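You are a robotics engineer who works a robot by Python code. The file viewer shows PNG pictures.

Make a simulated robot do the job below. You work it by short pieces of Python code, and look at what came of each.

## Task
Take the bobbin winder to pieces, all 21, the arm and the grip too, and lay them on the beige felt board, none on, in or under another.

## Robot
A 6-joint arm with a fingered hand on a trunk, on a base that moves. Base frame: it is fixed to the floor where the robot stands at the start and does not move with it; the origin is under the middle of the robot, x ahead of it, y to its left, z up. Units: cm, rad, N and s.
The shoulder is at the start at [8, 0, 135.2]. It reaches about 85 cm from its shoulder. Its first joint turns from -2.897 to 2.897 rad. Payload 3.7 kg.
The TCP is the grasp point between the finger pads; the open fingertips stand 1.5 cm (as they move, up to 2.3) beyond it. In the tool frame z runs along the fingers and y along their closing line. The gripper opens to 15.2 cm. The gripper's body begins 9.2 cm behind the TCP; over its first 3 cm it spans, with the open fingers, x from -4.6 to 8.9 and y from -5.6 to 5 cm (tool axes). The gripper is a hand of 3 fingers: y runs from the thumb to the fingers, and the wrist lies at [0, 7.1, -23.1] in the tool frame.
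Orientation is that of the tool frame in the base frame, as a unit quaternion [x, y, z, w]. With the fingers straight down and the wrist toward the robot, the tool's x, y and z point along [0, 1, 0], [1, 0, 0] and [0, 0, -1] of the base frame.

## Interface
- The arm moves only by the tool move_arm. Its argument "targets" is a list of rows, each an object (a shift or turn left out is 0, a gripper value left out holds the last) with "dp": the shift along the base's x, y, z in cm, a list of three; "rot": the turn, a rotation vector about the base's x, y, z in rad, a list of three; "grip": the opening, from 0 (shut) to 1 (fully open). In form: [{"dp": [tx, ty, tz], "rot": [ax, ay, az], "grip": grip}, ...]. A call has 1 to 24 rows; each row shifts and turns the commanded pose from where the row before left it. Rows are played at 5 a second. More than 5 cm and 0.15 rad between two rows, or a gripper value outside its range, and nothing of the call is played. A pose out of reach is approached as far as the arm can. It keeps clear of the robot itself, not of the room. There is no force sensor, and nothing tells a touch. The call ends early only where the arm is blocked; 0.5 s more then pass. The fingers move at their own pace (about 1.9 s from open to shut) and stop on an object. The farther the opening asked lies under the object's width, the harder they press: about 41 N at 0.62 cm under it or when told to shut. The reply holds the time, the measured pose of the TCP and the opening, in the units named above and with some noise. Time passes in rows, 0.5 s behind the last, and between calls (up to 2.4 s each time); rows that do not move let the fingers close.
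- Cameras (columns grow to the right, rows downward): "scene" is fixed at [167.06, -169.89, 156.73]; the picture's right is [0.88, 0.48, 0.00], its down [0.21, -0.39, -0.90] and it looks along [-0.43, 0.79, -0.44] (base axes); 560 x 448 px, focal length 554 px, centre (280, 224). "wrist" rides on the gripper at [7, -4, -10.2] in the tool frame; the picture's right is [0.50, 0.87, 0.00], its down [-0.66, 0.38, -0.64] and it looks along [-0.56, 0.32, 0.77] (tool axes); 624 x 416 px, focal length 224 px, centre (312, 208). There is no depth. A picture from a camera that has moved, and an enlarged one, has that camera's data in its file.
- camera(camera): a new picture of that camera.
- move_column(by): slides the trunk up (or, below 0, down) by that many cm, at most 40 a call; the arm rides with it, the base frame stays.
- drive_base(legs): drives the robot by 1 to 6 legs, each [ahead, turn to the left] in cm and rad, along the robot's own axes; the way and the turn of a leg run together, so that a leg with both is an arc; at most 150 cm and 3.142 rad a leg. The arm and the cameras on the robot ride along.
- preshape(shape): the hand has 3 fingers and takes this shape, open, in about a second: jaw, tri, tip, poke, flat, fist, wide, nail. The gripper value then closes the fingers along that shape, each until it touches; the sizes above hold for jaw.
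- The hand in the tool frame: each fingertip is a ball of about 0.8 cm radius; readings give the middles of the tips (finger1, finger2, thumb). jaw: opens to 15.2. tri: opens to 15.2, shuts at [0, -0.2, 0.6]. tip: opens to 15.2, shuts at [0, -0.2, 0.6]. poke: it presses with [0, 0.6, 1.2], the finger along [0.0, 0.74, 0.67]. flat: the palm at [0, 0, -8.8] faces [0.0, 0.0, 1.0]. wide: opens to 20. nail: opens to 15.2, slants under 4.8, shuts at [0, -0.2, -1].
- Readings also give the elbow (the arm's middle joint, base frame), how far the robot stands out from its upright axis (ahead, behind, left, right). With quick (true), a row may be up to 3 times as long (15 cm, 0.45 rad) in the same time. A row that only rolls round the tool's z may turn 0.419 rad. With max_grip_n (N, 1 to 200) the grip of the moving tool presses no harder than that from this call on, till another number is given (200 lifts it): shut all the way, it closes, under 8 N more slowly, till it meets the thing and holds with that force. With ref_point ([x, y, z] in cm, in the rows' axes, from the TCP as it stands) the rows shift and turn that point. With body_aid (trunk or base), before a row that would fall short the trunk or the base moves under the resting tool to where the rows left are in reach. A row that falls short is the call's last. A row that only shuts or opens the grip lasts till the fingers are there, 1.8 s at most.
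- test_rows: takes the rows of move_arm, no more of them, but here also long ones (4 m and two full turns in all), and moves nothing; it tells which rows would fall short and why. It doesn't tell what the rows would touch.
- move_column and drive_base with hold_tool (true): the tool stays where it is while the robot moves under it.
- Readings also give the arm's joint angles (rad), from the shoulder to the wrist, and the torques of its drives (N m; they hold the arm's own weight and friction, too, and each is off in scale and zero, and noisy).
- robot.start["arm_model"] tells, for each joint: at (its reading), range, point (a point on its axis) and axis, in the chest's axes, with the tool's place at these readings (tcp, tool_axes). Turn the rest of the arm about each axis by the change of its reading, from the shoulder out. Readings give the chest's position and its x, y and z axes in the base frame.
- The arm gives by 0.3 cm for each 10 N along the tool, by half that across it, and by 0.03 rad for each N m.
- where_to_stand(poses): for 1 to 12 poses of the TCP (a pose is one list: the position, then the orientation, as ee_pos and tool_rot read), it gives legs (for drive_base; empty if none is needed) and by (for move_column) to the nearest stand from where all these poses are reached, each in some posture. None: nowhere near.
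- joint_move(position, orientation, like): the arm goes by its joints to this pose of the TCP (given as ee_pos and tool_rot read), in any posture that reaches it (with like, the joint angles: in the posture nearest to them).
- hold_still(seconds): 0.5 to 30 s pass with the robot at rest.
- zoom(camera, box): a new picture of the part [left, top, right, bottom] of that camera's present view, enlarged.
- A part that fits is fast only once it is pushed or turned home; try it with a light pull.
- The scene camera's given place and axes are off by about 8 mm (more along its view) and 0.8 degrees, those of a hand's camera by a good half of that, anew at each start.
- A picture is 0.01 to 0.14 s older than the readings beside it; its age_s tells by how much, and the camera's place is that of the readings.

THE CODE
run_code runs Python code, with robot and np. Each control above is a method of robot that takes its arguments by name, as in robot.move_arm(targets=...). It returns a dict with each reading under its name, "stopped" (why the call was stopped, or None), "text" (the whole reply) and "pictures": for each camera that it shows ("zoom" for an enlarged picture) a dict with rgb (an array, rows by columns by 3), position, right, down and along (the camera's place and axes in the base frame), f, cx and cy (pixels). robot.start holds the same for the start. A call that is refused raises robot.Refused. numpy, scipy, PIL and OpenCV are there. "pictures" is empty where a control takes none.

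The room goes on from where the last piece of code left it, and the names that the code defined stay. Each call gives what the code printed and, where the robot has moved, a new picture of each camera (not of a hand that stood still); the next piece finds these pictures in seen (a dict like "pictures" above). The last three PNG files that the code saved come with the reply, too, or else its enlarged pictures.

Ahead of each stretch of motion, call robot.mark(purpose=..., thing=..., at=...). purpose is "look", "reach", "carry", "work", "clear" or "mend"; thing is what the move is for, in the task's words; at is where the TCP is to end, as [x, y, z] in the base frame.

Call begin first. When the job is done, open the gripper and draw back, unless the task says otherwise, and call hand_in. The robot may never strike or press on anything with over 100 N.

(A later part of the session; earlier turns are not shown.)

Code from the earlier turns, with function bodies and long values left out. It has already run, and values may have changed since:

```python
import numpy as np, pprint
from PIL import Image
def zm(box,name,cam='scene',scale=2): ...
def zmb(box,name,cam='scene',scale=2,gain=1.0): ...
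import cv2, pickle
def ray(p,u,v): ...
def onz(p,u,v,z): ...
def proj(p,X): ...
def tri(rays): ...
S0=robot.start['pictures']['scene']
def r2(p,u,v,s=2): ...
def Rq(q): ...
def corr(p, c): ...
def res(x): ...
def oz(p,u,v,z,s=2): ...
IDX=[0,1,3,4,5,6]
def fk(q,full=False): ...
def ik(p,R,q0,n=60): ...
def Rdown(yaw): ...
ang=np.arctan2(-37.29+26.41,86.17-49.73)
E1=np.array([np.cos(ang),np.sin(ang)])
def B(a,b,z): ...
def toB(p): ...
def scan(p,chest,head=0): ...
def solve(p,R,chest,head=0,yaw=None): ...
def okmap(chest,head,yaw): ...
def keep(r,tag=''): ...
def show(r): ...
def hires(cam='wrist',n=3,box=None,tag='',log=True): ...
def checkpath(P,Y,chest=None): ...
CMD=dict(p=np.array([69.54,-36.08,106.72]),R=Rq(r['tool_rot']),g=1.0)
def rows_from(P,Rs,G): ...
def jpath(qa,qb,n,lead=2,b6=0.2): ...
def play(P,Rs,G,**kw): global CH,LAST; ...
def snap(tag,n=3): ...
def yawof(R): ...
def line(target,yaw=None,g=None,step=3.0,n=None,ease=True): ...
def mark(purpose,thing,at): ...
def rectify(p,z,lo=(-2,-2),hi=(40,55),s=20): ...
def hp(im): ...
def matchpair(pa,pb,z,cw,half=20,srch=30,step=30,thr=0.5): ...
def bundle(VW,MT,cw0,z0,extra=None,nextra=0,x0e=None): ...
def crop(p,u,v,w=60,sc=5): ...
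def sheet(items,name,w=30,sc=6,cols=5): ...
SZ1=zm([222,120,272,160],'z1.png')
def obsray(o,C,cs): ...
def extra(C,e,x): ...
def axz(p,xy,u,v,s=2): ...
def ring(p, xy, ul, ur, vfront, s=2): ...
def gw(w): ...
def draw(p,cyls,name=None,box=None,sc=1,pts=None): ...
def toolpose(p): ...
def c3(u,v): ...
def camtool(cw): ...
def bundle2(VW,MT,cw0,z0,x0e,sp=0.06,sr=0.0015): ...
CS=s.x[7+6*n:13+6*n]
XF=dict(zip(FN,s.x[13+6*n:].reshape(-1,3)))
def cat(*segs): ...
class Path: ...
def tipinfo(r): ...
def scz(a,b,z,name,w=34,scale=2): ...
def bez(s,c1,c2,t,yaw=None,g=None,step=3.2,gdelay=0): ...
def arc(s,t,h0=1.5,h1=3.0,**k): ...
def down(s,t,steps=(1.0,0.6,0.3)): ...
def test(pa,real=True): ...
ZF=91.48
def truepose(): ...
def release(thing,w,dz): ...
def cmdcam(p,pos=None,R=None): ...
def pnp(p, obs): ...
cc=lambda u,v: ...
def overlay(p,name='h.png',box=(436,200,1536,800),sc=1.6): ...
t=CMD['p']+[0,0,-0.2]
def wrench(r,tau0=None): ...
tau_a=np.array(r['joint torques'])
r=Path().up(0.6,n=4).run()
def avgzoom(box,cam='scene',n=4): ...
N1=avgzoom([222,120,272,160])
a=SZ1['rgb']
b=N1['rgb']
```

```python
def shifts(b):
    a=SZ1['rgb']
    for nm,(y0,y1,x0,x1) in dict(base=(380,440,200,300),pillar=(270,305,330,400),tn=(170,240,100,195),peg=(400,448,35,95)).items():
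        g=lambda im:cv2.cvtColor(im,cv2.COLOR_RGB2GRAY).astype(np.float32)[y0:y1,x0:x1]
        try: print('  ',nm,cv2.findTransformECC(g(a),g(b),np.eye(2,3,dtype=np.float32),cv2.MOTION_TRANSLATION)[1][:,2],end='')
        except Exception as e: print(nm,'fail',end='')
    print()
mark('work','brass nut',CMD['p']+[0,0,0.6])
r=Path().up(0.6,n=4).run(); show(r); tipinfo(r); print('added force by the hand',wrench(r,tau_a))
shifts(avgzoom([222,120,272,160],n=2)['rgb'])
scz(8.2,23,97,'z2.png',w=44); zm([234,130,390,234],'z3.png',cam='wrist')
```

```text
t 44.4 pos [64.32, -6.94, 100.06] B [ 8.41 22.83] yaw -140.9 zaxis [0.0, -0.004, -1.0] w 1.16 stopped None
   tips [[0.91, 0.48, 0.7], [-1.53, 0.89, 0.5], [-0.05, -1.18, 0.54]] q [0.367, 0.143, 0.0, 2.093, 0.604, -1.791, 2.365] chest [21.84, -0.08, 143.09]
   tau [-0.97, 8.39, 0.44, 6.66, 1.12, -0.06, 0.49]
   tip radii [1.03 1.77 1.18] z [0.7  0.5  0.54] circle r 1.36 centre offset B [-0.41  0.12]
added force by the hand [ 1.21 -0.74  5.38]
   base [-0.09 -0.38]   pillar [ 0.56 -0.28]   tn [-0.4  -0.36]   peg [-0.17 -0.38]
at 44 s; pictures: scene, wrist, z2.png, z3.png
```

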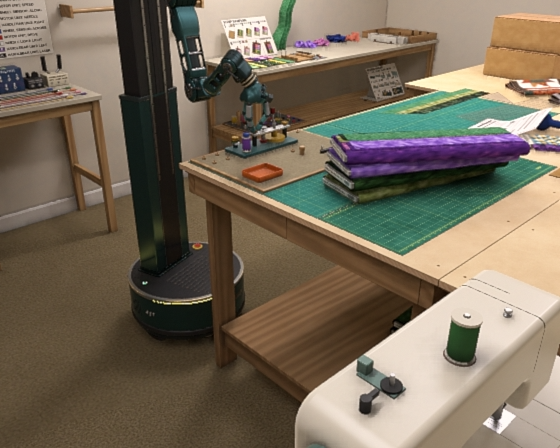

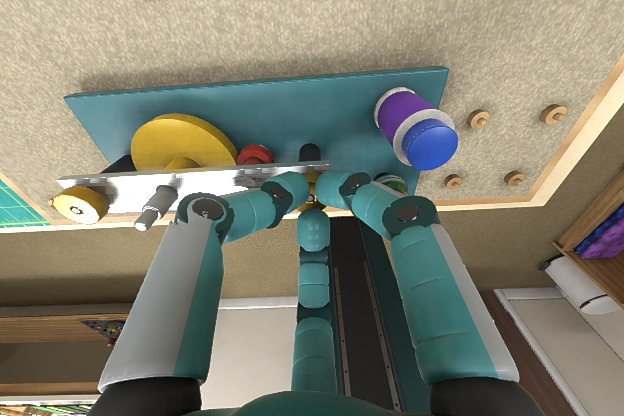

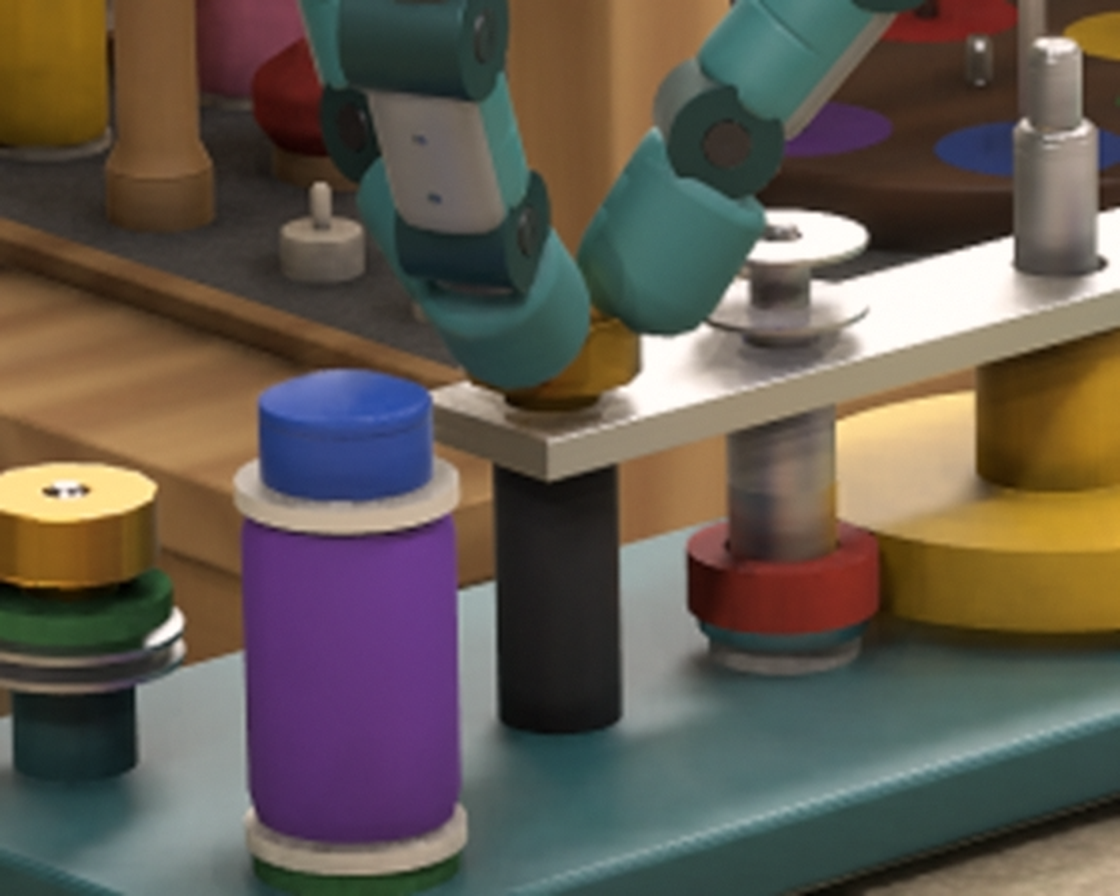

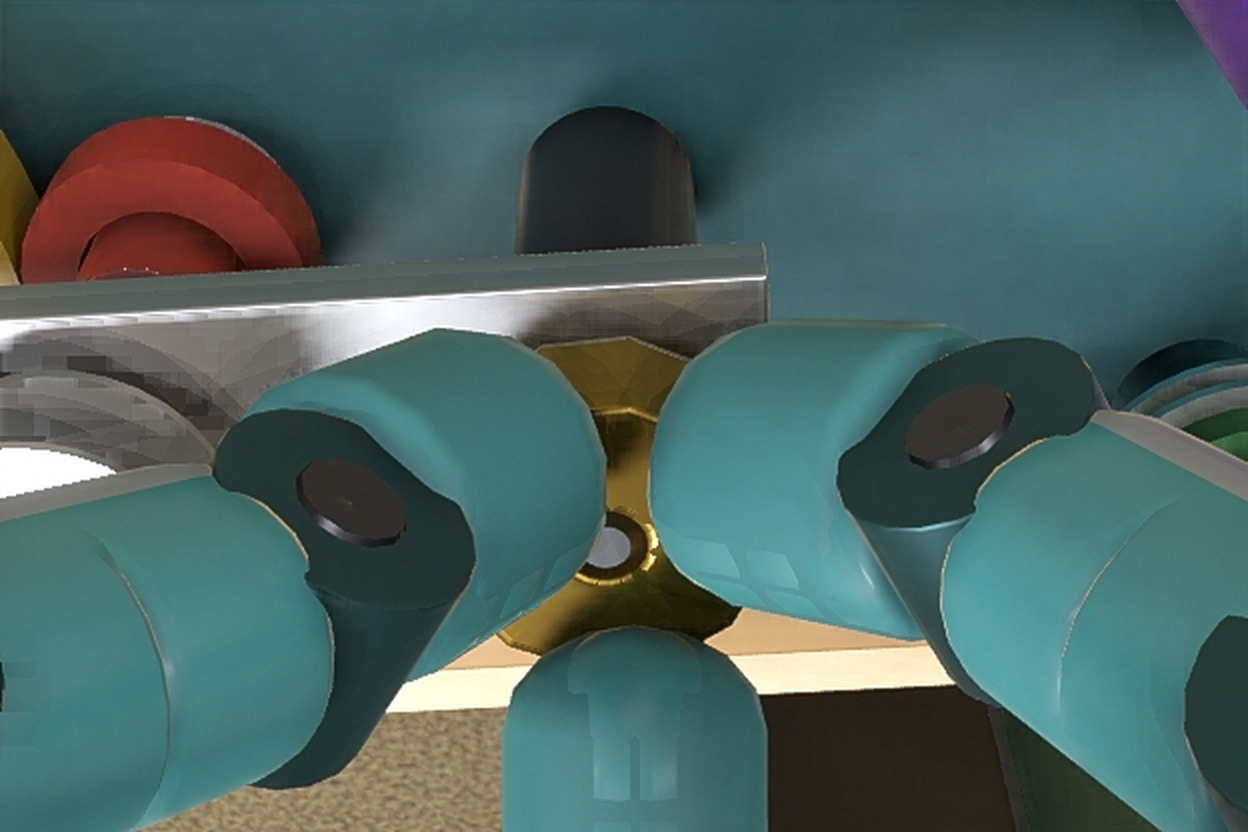

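```python
mark('clear','brass nut',B(8.13,23.07,101.3))
r=Path().grip(gw(3.8)).to(B(8.13,23.07,101.3),n=1).run(); show(r)
NW1=avgzoom([260,140,364,209],cam='wrist'); NW1.update(cmd=CMD['p'].copy(),cmdR=CMD['R'].copy())
Image.fromarray(NW1['rgb']).resize((1248,832),Image.LANCZOS).save('z1.png')
N2=avgzoom([222,120,272,160]); shifts(N2['rgb'])
a=SZ1['rgb'];b=N2['rgb']
Image.fromarray(np.hstack([a[80:200,300:420],b[80:200,300:420]])).resize((1680,840),Image.BICUBIC).save('h.png')
```

```text
t 45.9 pos [64.07, -6.76, 101.24] B [ 8.12 22.93] yaw -140.8 zaxis [0.003, -0.004, -1.0] w 3.71 stopped None
   tips [[2.36, 1.48, 0.62], [-2.42, 1.33, 0.65], [-0.01, -2.72, 0.6]] q [0.368, 0.162, 0.0, 2.121, 0.614, -1.829, 2.393] chest [21.53, 0.06, 143.01]
   tau [0.34, 7.97, 0.38, 4.63, 0.33, 0.39, 0.09]
   base [-0.05 -0.4 ]   pillar [ 0.53 -0.33]   tn [-0.38 -0.36]   peg [-0.2  -0.36]
at 46 s; pictures: scene, wrist, z1.png, h.png
```

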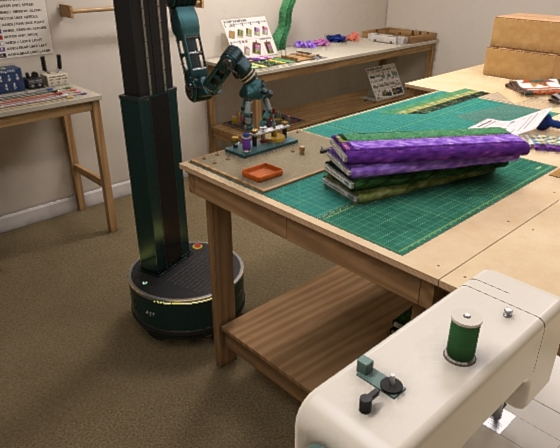

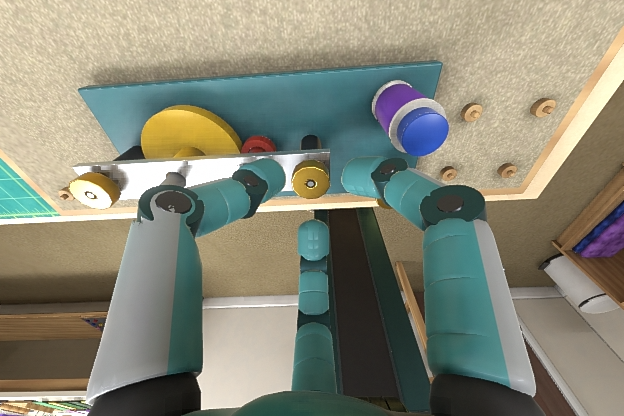

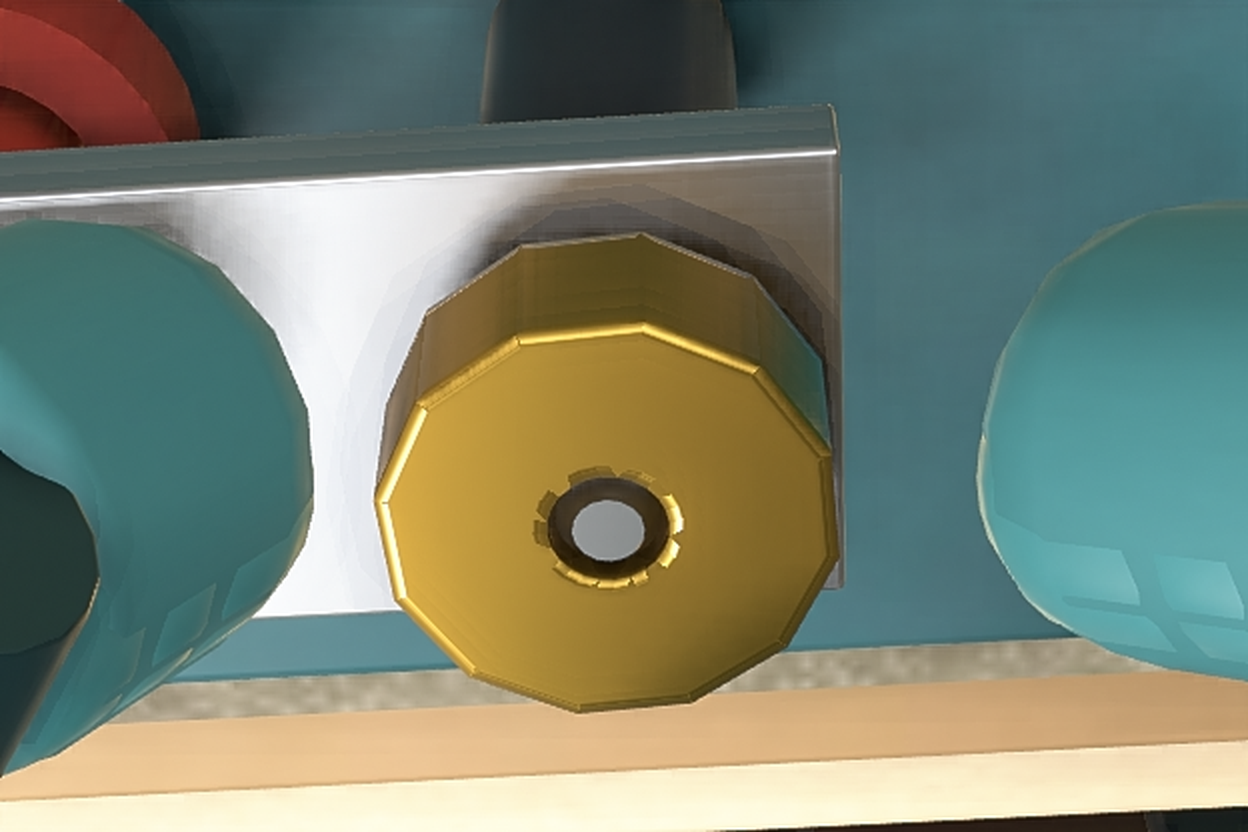

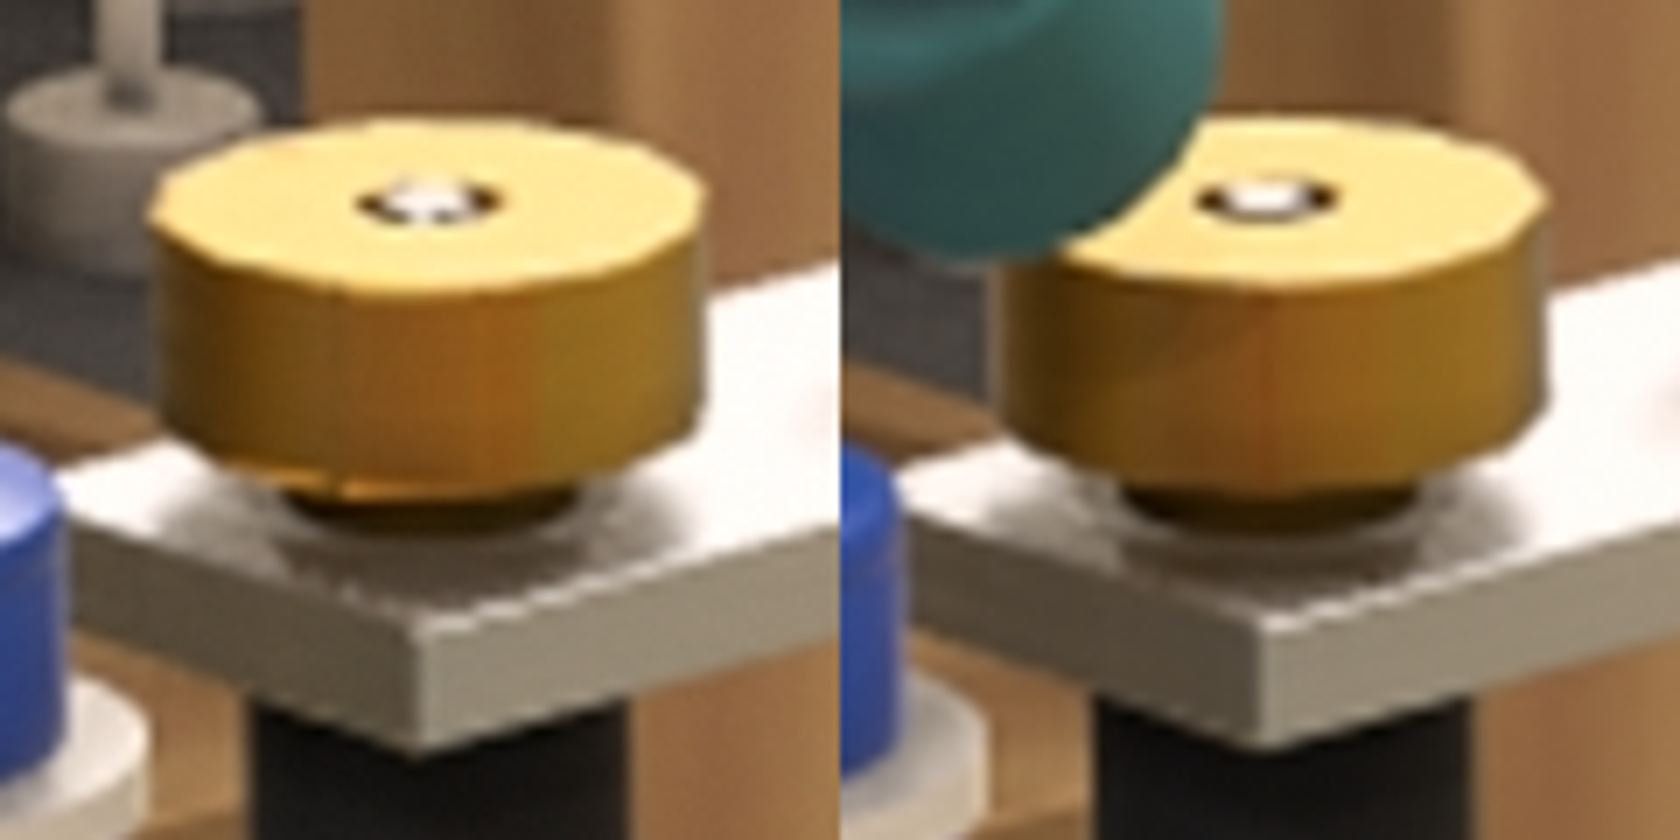

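```python
t=B(8.21,27.36,99.3)
mark('reach','bobbin',t)
pa=Path().to(B(8.2,26.2,101.3),yaw=np.radians(-135),g=gw(3.6),n=2).to(t+[0,0,1.5],yaw=np.radians(-133),n=1).down(t,(0.7,0.5,0.3)).grip(0)
r=pa.run(max_grip_n=10); show(r); tipinfo(r); tau_a=np.array(r['joint torques'])
scz(8.2,27.3,98.8,'z1.png',w=30)
mark('work','bobbin',t+[0,0,0.7])
r=Path().up(0.7,n=3).run(); show(r); tipinfo(r); print(wrench(r,tau_a))
scz(8.2,27.3,98.8,'z2.png',w=30); zm([234,130,390,234],'z3.png',cam='wrist')
```

```text
t 48.6 pos [65.45, -2.57, 99.26] B [ 8.24 27.34] yaw -133.1 zaxis [-0.004, -0.0, -1.0] w 2.1 stopped None
   tips [[1.56, 0.89, 0.61], [-1.74, 1.01, 0.65], [0.01, -1.77, 0.65]] q [0.243, 0.159, 0.0, 2.039, 0.611, -1.77, 2.339] chest [21.52, 0.06, 143.01]
   tau [0.84, 7.2, 0.65, 4.86, 0.42, 0.42, 0.04]
   tip radii [1.8  2.01 1.77] z [0.61 0.65 0.65] circle r 1.86 centre offset B [-0.15 -0.02]
t 49.5 pos [65.49, -2.44, 100.12] B [ 8.24 27.48] yaw -133.1 zaxis [-0.004, -0.0, -1.0] w 2.03 stopped None
   tips [[1.56, 0.89, 0.61], [-1.63, 0.91, 0.58], [-0.04, -1.7, 0.62]] q [0.244, 0.169, 0.0, 2.058, 0.614, -1.794, 2.354] chest [21.51, 0.07, 143.01]
   tau [0.58, 8.28, 0.47, 5.27, 0.43, 0.31, 0.05]
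   tip radii [1.8  1.87 1.7 ] z [0.61 0.58 0.62] circle r 1.79 centre offset B [-0.08 -0.06]
[0.33 0.29 2.18]
at 50 s; pictures: scene, wrist, z1.png, z2.png, z3.png
```

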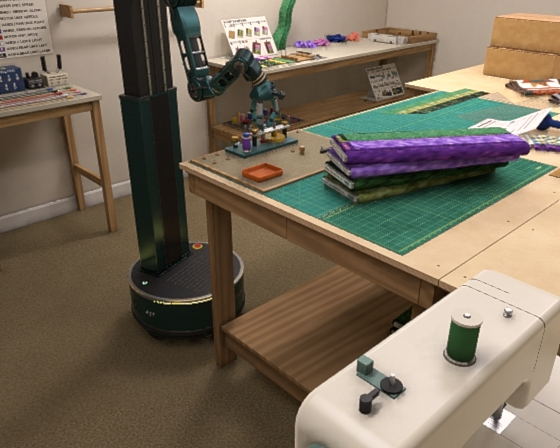

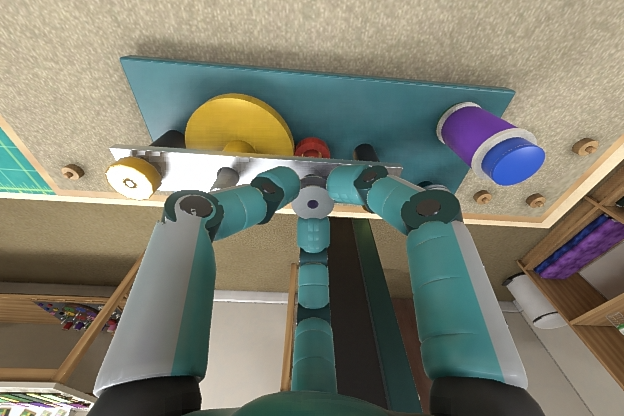

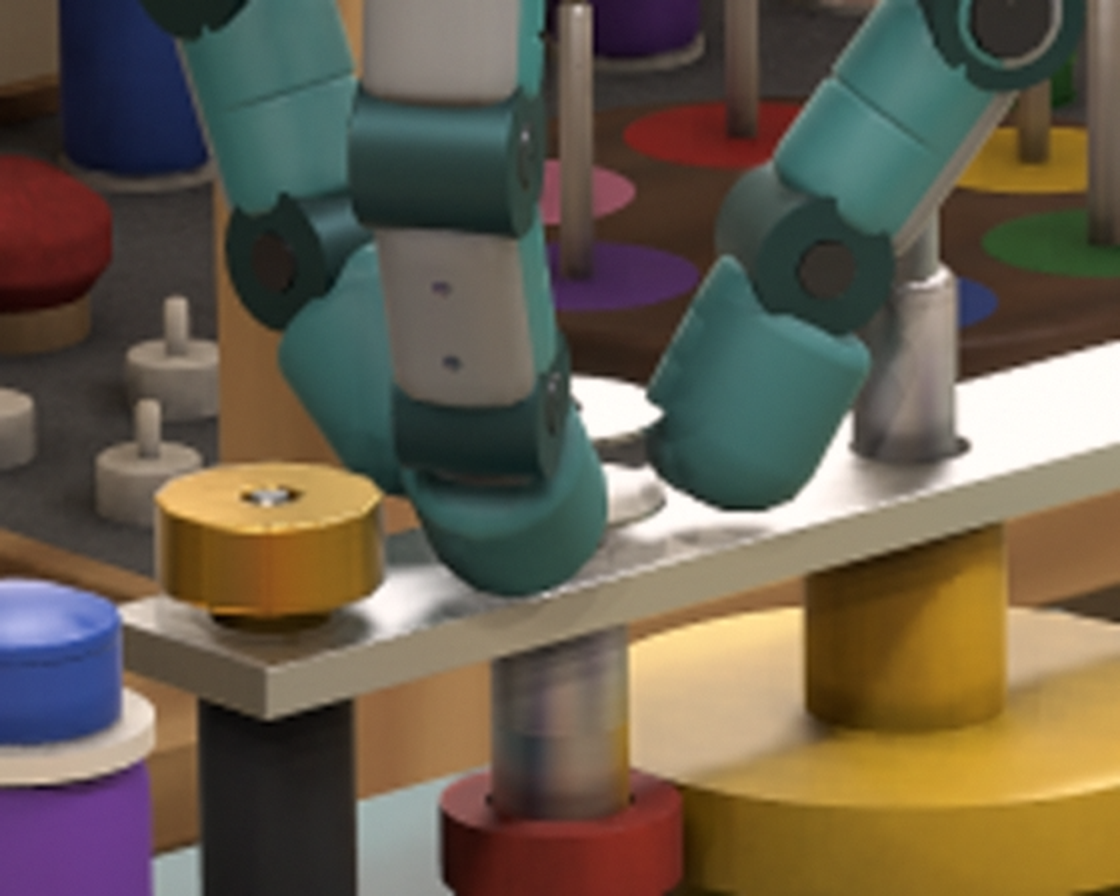

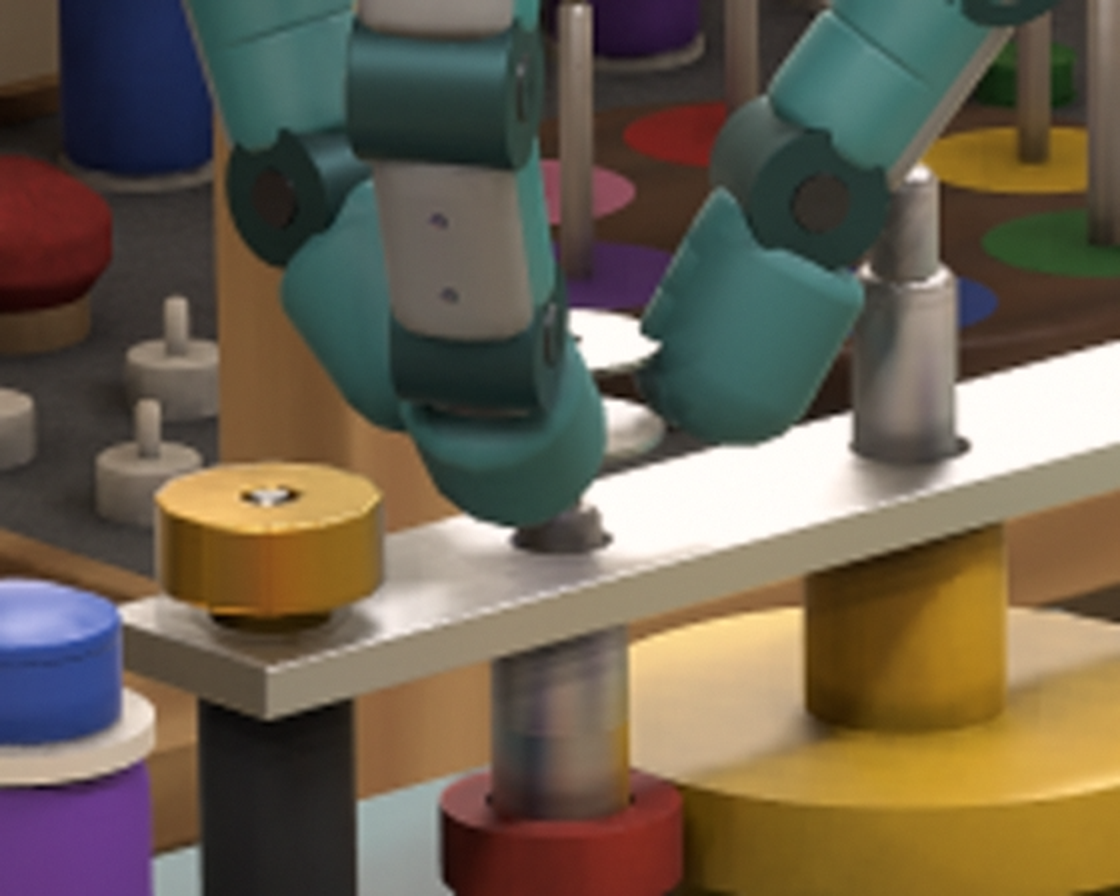

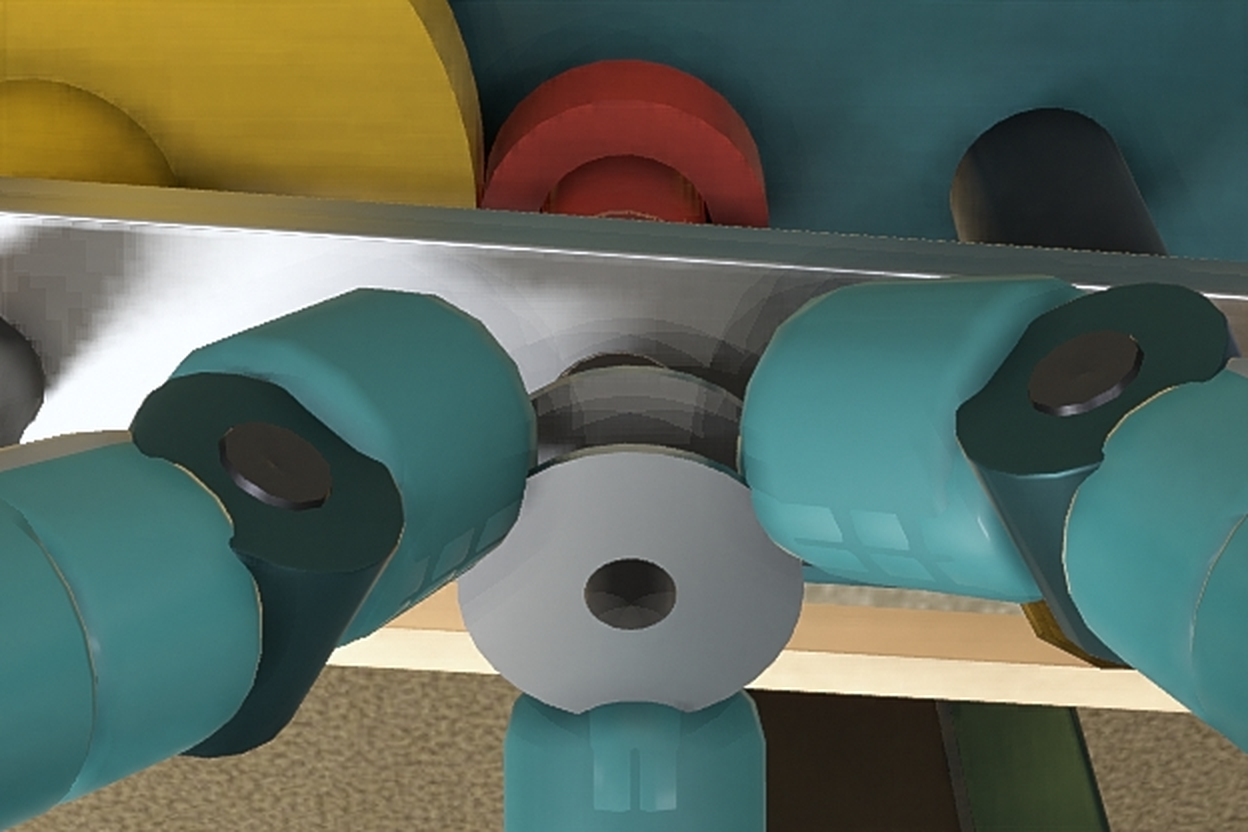

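```python
ZB=93.05
# obstacles: name -> list of ('c',a,b,r,ztop) or ('b',a0,a1,b0,b1,ztop)
OBS={'base':[('b',2.7,13.7,13.3,40.05,ZB)],'tray':[('b',24.2,33,2.5,13.9,93.6)],'rails':[('b',33.2,39,36,37.1,92.5),('b',33.2,39,47.9,49,92.5)],
 'frame':[('b',-0.3,38,-0.3,1.1,91.7),('b',-0.3,1.1,0,53,91.7),('b',0,38,52.1,53.5,91.7)],
 'pegs':[('c',*toB(XF[k]),0.75,92.1) for k in 'ABCDEF']+[('c',*toB(XF[k]),0.25,92.62) for k in 'ABCDEF'],
 'bridge':[('b',6.85,9.6,21.6,39.5,97.73)],'n1':[('c',8.10,22.95,1.3,99.1)],'n2':[('c',8.32,38.12,1.3,99.1)],
 'rod1':[('c',8.10,22.95,0.3,99.13)],'rod2':[('c',8.32,38.12,0.3,99.13)],'p1':[('c',8.10,22.95,0.9,97.1)],'p2':[('c',8.32,38.12,0.9,97.1)],
 'spindle':[('c',8.21,27.26,0.3,99.4),('c',8.21,27.26,0.55,98.1),('c',8.21,27.26,0.8,97.0),('c',8.21,27.26,1.27,93.75)],'tyre':[('c',8.21,27.26,1.4,94.65)],
 'wheel':[('c',8.23,32.64,0.4,101.03),('c',8.23,32.64,0.6,99.85),('c',8.23,32.64,1.2,97.0),('c',8.23,32.64,4.0,94.65)],
 'cap':[('c',11.15,16.55,1.2,99.9)],'spool':[('c',11.15,16.55,1.55,98.65)],'pin':[('c',11.15,16.55,0.3,99.5)],'felt1':[('c',11.15,16.55,1.45,93.45)],
 'tn':[('c',4.94,16.6,1.3,97.02)],'felt2':[('c',4.94,16.6,1.45,95.65)],'discs':[('c',4.94,16.6,1.6,95.2)],'post':[('c',4.94,16.6,0.9,94.6),('c',4.94,16.6,0.3,97.05)],
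 'grip':[('c',23.6,31.75,1.1,94.8)]}
def odist(o,X):
    if o[0]=='c': dh=np.hypot(X[:,0]-o[1],X[:,1]-o[2])-o[3]; zt=o[4]
    else: dh=np.hypot(np.maximum(0,np.maximum(o[1]-X[:,0],X[:,0]-o[2])),np.maximum(0,np.maximum(o[3]-X[:,1],X[:,1]-o[4]))); zt=o[5]
    dv=X[:,2]-zt
    return np.where((dh>0)&(dv>0),np.hypot(dh,dv),np.maximum(dh,dv))
def handpts(p,yaw,rt):
    pb=np.r_[toB(p),p[2]]; out=[]
    dip=rt+1.5-0.35*(rt-1.8); pip=min(7,5.5+0.5*(rt-1.8))
    prof=[(rt+0.1,0.5,0.9),((rt+dip)/2,-0.45,1.05),(dip,-1.5,1.1),((dip+pip)/2,-3.1,1.05),(pip,-4.7,1.25)]
    for az in(yaw-ang+np.pi,yaw-ang+np.pi/3,yaw-ang-np.pi/3):
        for rr,z,s in prof: out.append([pb[0]+rr*np.cos(az),pb[1]+rr*np.sin(az),pb[2]-z,s])
    return np.array(out)
def clear(pa,skip=(),part=None,w=None,top=4):
    P=[CMD['p']]+pa.P;Y=[yawof(CMD['R'])]+[yawof(R) for R in pa.R];G=[CMD['g']]+pa.G; best={}
    for i in range(len(P)-1):
        for u in np.linspace(0,1,6):
            p=P[i]+(P[i+1]-P[i])*u;y=Y[i]+(Y[i+1]-Y[i])*u
            rt=max(max(G[i],G[i+1])*15.2,w or 0)/2+0.8
            H=handpts(p,y,rt)
            if part:
                th=np.linspace(0,2*np.pi,16,endpoint=False);pb=toB(p)
                for (da,db,rad,dz) in part: H=np.vstack([H,np.c_[pb[0]+da+rad*np.cos(th),pb[1]+db+rad*np.sin(th),np.full(16,p[2]-dz),np.zeros(16)]])
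            for k,L in OBS.items():
                if k in skip: continue
                d=min((odist(o,H)-H[:,3]).min() for o in L)
                if k not in best or d<best[k][0]: best[k]=(round(float(d),2),i)
    o=sorted(best.items(),key=lambda kv:kv[1][0])[:top]; print('   clearance',o); return o[0][1][0]
Sx=scz(28,40,92,'z1.png',w=34)
print(toB(oz(corr(S0,CS),*proj(corr(S0,CS),B(27.3,38.1,92.68)),92.68,1)), proj(Sx,B(27.3,38.1,ZF+1.2))*2)
OBS['arm']=[('c',27.3,38.1,0.9,92.7),('c',27.3,38.1,0.3,94.4),('b',26.6,28.6,38,42.6,92.7),('c',27.9,42.6,1.1,92.7)]
dst=B(23.2,46.5,ZF+1.42)
pa=Path().to(B(8.21,27.36,101.3),n=2); pa.bez(pa.p+np.r_[E1*1.5,3],dst+[0,0,7],dst+[0,0,1.9],yaw=np.radians(-137)).down(dst)
test(pa); clear(pa,skip=('spindle','bridge'),part=[(0,0,1.3,1.2)],w=2.1)
```

```text
[27.32 38.09] [405.   414.25]
margins [0.2, 0.18, 0.18, 0.23, 0.3, 0.38, 0.48, 0.51, 0.52, 0.54, 0.57, 0.59, 0.6, 0.61]
every row is in reach
   clearance [('n1', (0.88, 0)), ('wheel', (1.03, 4)), ('arm', (1.54, 13)), ('rod1', (1.72, 0))]
at 50 s; pictures: scene, wrist, z1.png
```

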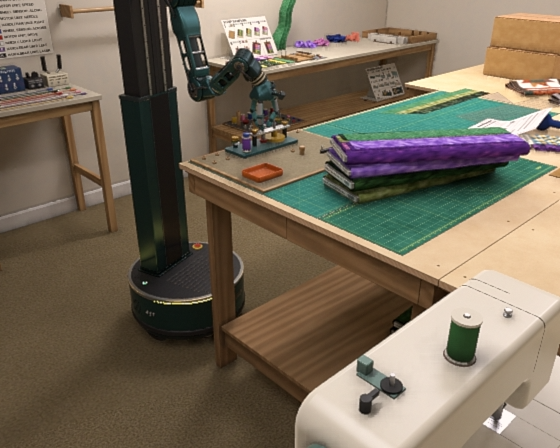

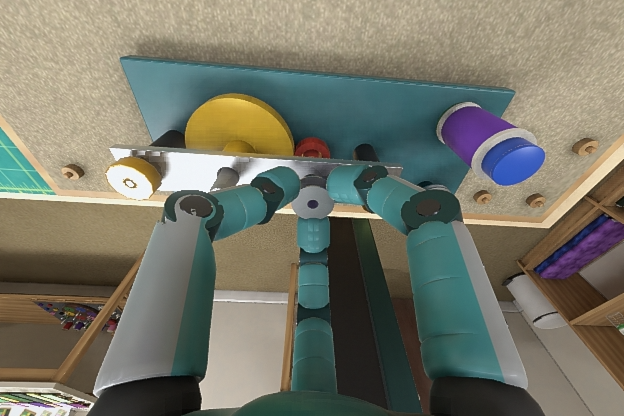

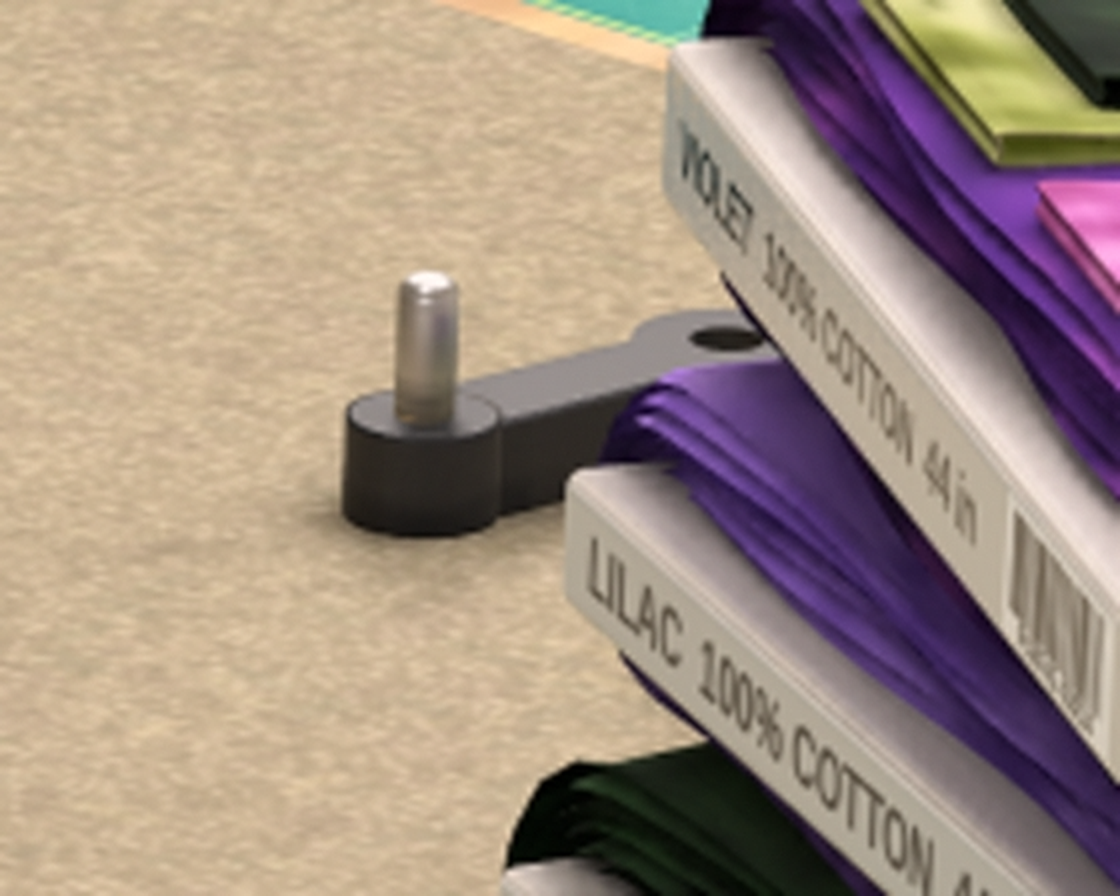

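```python
OBS['arm']=[('c',27.5,38.2,0.9,92.7),('c',27.5,38.2,0.3,94.4),('b',26.8,28.6,38,42.6,92.7),('c',27.9,42.6,1.1,92.7)]
dst=B(23.2,46.5,ZF+1.32)
pa=Path().to(B(8.21,27.36,101.3),n=2); pa.bez(pa.p+np.r_[E1*1.5,3],dst+[0,0,7],dst+[0,0,1.9],yaw=np.radians(-137)).down(dst)
mark('carry','bobbin',dst); r=pa.run(); show(r); tipinfo(r)
scz(23.2,46.5,92.5,'z1.png',w=34)
ys=np.arange(-190,-100,5); print(list(zip(ys.tolist(),[None if m is None else float(m) for m in checkpath([B(8.1,23,99.05)]*len(ys),np.radians(ys))])))
```

```text
t 52.8 pos [85.28, 11.44, 92.89] B [23.24 46.44] yaw -136.8 zaxis [0.0, -0.0, -1.0] w 2.0 stopped None
   tips [[1.53, 0.99, 0.57], [-1.63, 0.91, 0.58], [-0.04, -1.7, 0.62]] q [-0.131, 0.705, 0.0, 0.867, 0.456, -1.023, 2.389] chest [21.52, 0.07, 143.01]
   tau [0.83, 15.19, 0.49, 6.19, 0.4, 0.37, 0.05]
   tip radii [1.82 1.87 1.7 ] z [0.57 0.58 0.62] circle r 1.80 centre offset B [-0.07 -0.07]
[(-190, -0.12), (-185, -0.03), (-180, 0.05), (-175, 0.14), (-170, 0.22), (-165, 0.3), (-160, 0.38), (-155, 0.35), (-150, 0.32), (-145, 0.28), (-140, 0.24), (-135, 0.2), (-130, 0.15), (-125, 0.11), (-120, 0.06), (-115, 0.02), (-110, -0.03), (-105, -0.08)]
at 53 s; pictures: scene, wrist, z1.png
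```

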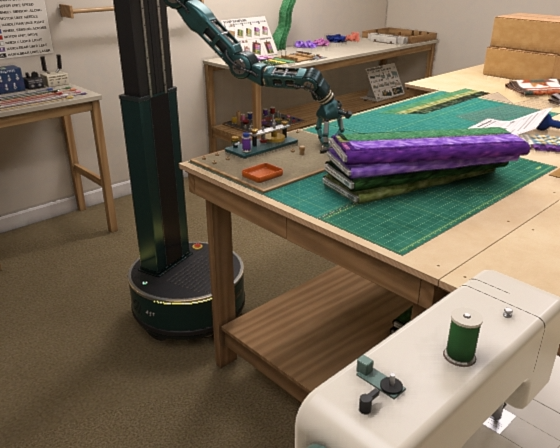

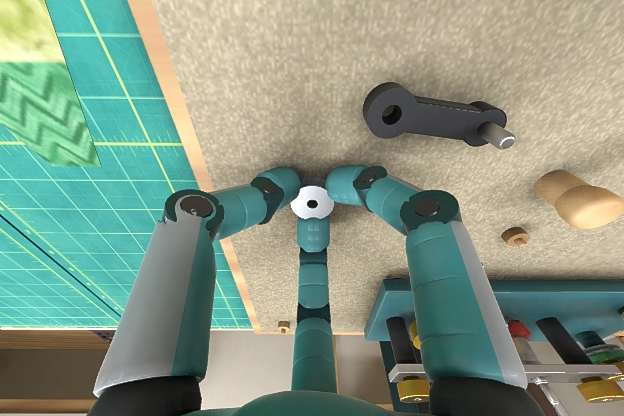

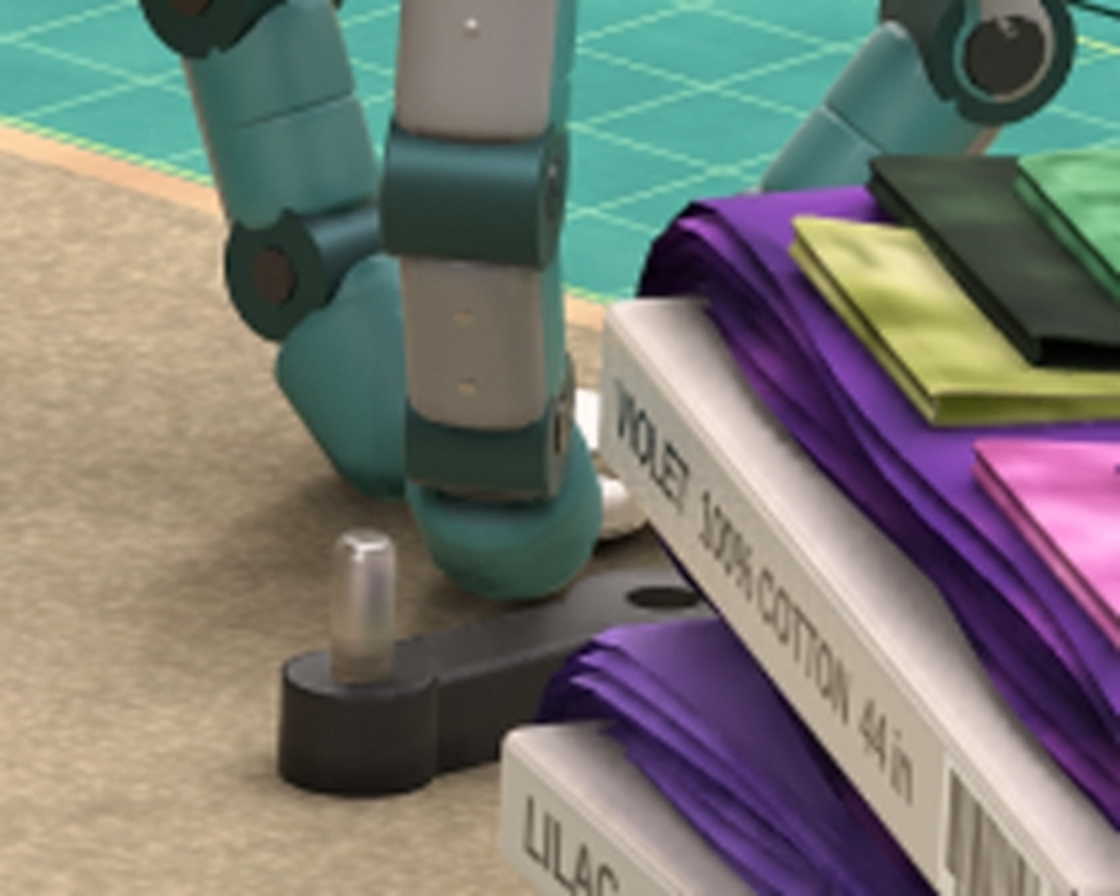

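```python
def yawof(R):
    y=np.arctan2(R[1,1],R[0,1]); return y-2*np.pi if y>np.pi/2 else y
r=release('bobbin',3.6,2.2); OBS['bobbin']=[('c',23.2,46.5,1.3,92.7)]
N1xy=(8.08,23.05)
t=B(*N1xy,99.08)
pa=Path(); pa.bez(pa.p+[0,0,6],t+np.r_[E1*8,6],t+[0,0,2.0],yaw=np.radians(-179),g=gw(3.6)).down(t,(1.0,0.6,0.4))
test(pa); c=clear(pa,skip=('n1','bridge','rod1','p1'))
if c>0.3:
    mark('reach','brass nut',t); r=pa.grip(0).run(max_grip_n=8); show(r); tipinfo(r)
    zm([260,140,364,229],'z1.png',cam='wrist'); scz(8.2,23,98.5,'z2.png',w=30)
```

```text
margins [0.48, 0.39, 0.32, 0.26, 0.21, 0.17, 0.14, 0.12, 0.09, 0.05, 0.06, 0.07, 0.07]
every row is in reach
   clearance [('bobbin', (1.38, 0)), ('spindle', (1.68, 8)), ('arm', (2.27, 0)), ('cap', (2.54, 12))]
t 58.7 pos [64.14, -6.59, 98.95] B [ 8.14 23.11] yaw -178.9 zaxis [-0.0, 0.003, -1.0] w 1.63 stopped None
   tips [[1.38, 0.72, 0.58], [-1.43, 0.85, 0.62], [-0.02, -1.63, 0.58]] q [0.243, 0.052, 0.0, 2.164, 0.169, -1.538, 2.936] chest [21.55, 0.07, 143.01]
   tau [0.56, 6.36, 0.35, 5.33, 0.19, 0.35, 0.03]
   tip radii [1.56 1.66 1.63] z [0.58 0.62 0.58] circle r 1.62 centre offset B [-0.01  0.06]
at 59 s; pictures: scene, wrist, z1.png, z2.png
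```

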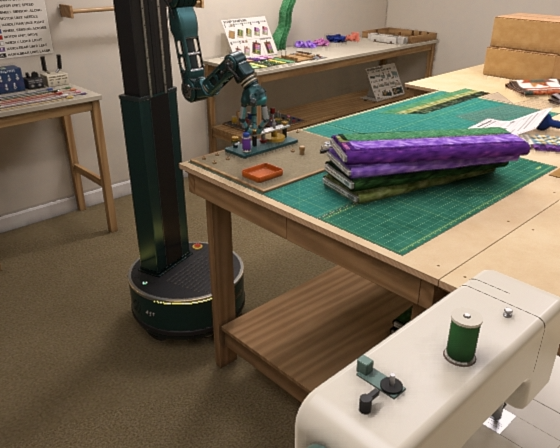

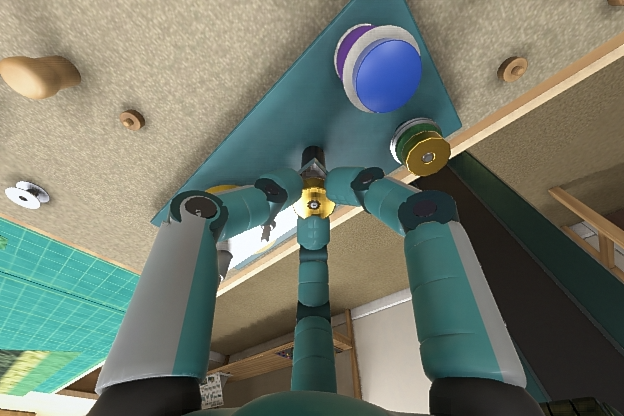

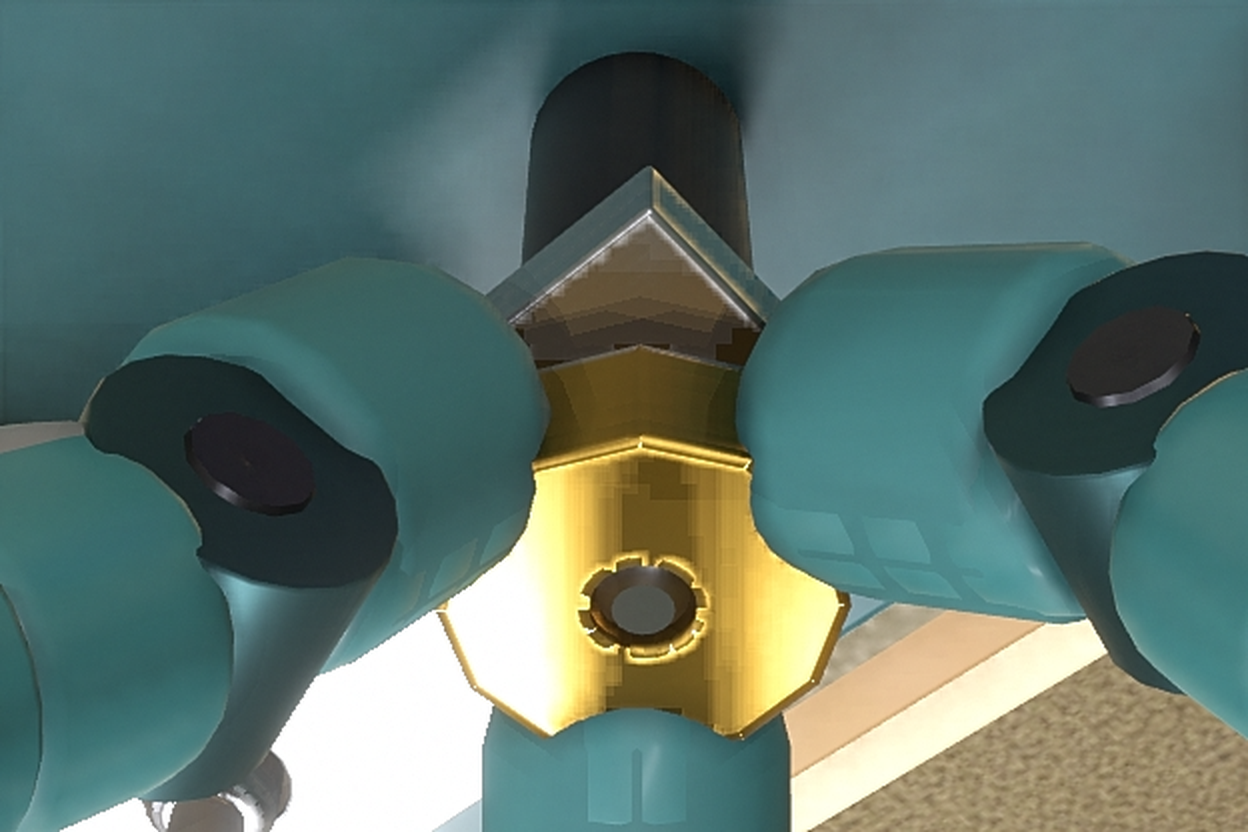

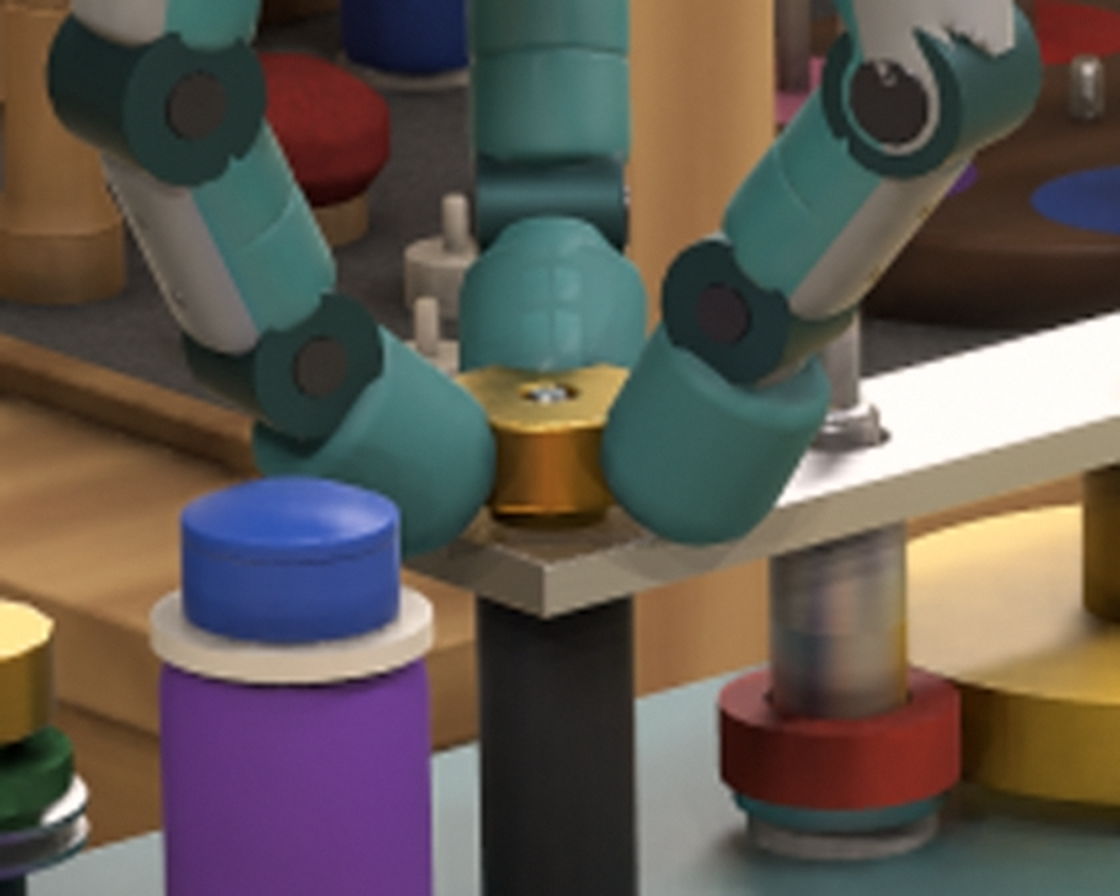

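```python
def rodshot(): return avgzoom([300,192,328,211],cam='wrist',n=2)
Ra=rodshot(); tau_a=np.array(r['joint torques'])
mark('work','brass nut',CMD['p'])
r=Path().to(CMD['p'],yaw=np.radians(-118),n=6).run(); show(r); tipinfo(r)
Rb=rodshot()
Image.fromarray(np.hstack([Ra['rgb'],Rb['rgb']])).save('h.png'); print(Ra['f'])
zm([260,140,364,229],'z1.png',cam='wrist'); scz(8.2,23,98.5,'z2.png',w=30)
```

```text
t 60.3 pos [64.33, -6.65, 99.02] B [ 8.34 23.11] yaw -117.8 zaxis [0.006, -0.001, -1.0] w 1.62 stopped None
   tips [[1.28, 0.72, 0.48], [-1.43, 0.85, 0.62], [-0.06, -1.4, 0.65]] q [0.393, 0.197, 0.0, 1.972, 0.768, -1.958, 2.039] chest [21.76, -0.02, 143.01]
   tau [2.33, 8.88, 0.55, 5.22, 0.11, 0.07, 0.01]
   tip radii [1.47 1.66 1.4 ] z [0.48 0.62 0.65] circle r 1.51 centre offset B [-0.13 -0.09]
3575.4
at 60 s; pictures: scene, wrist, h.png, z1.png, z2.png
```

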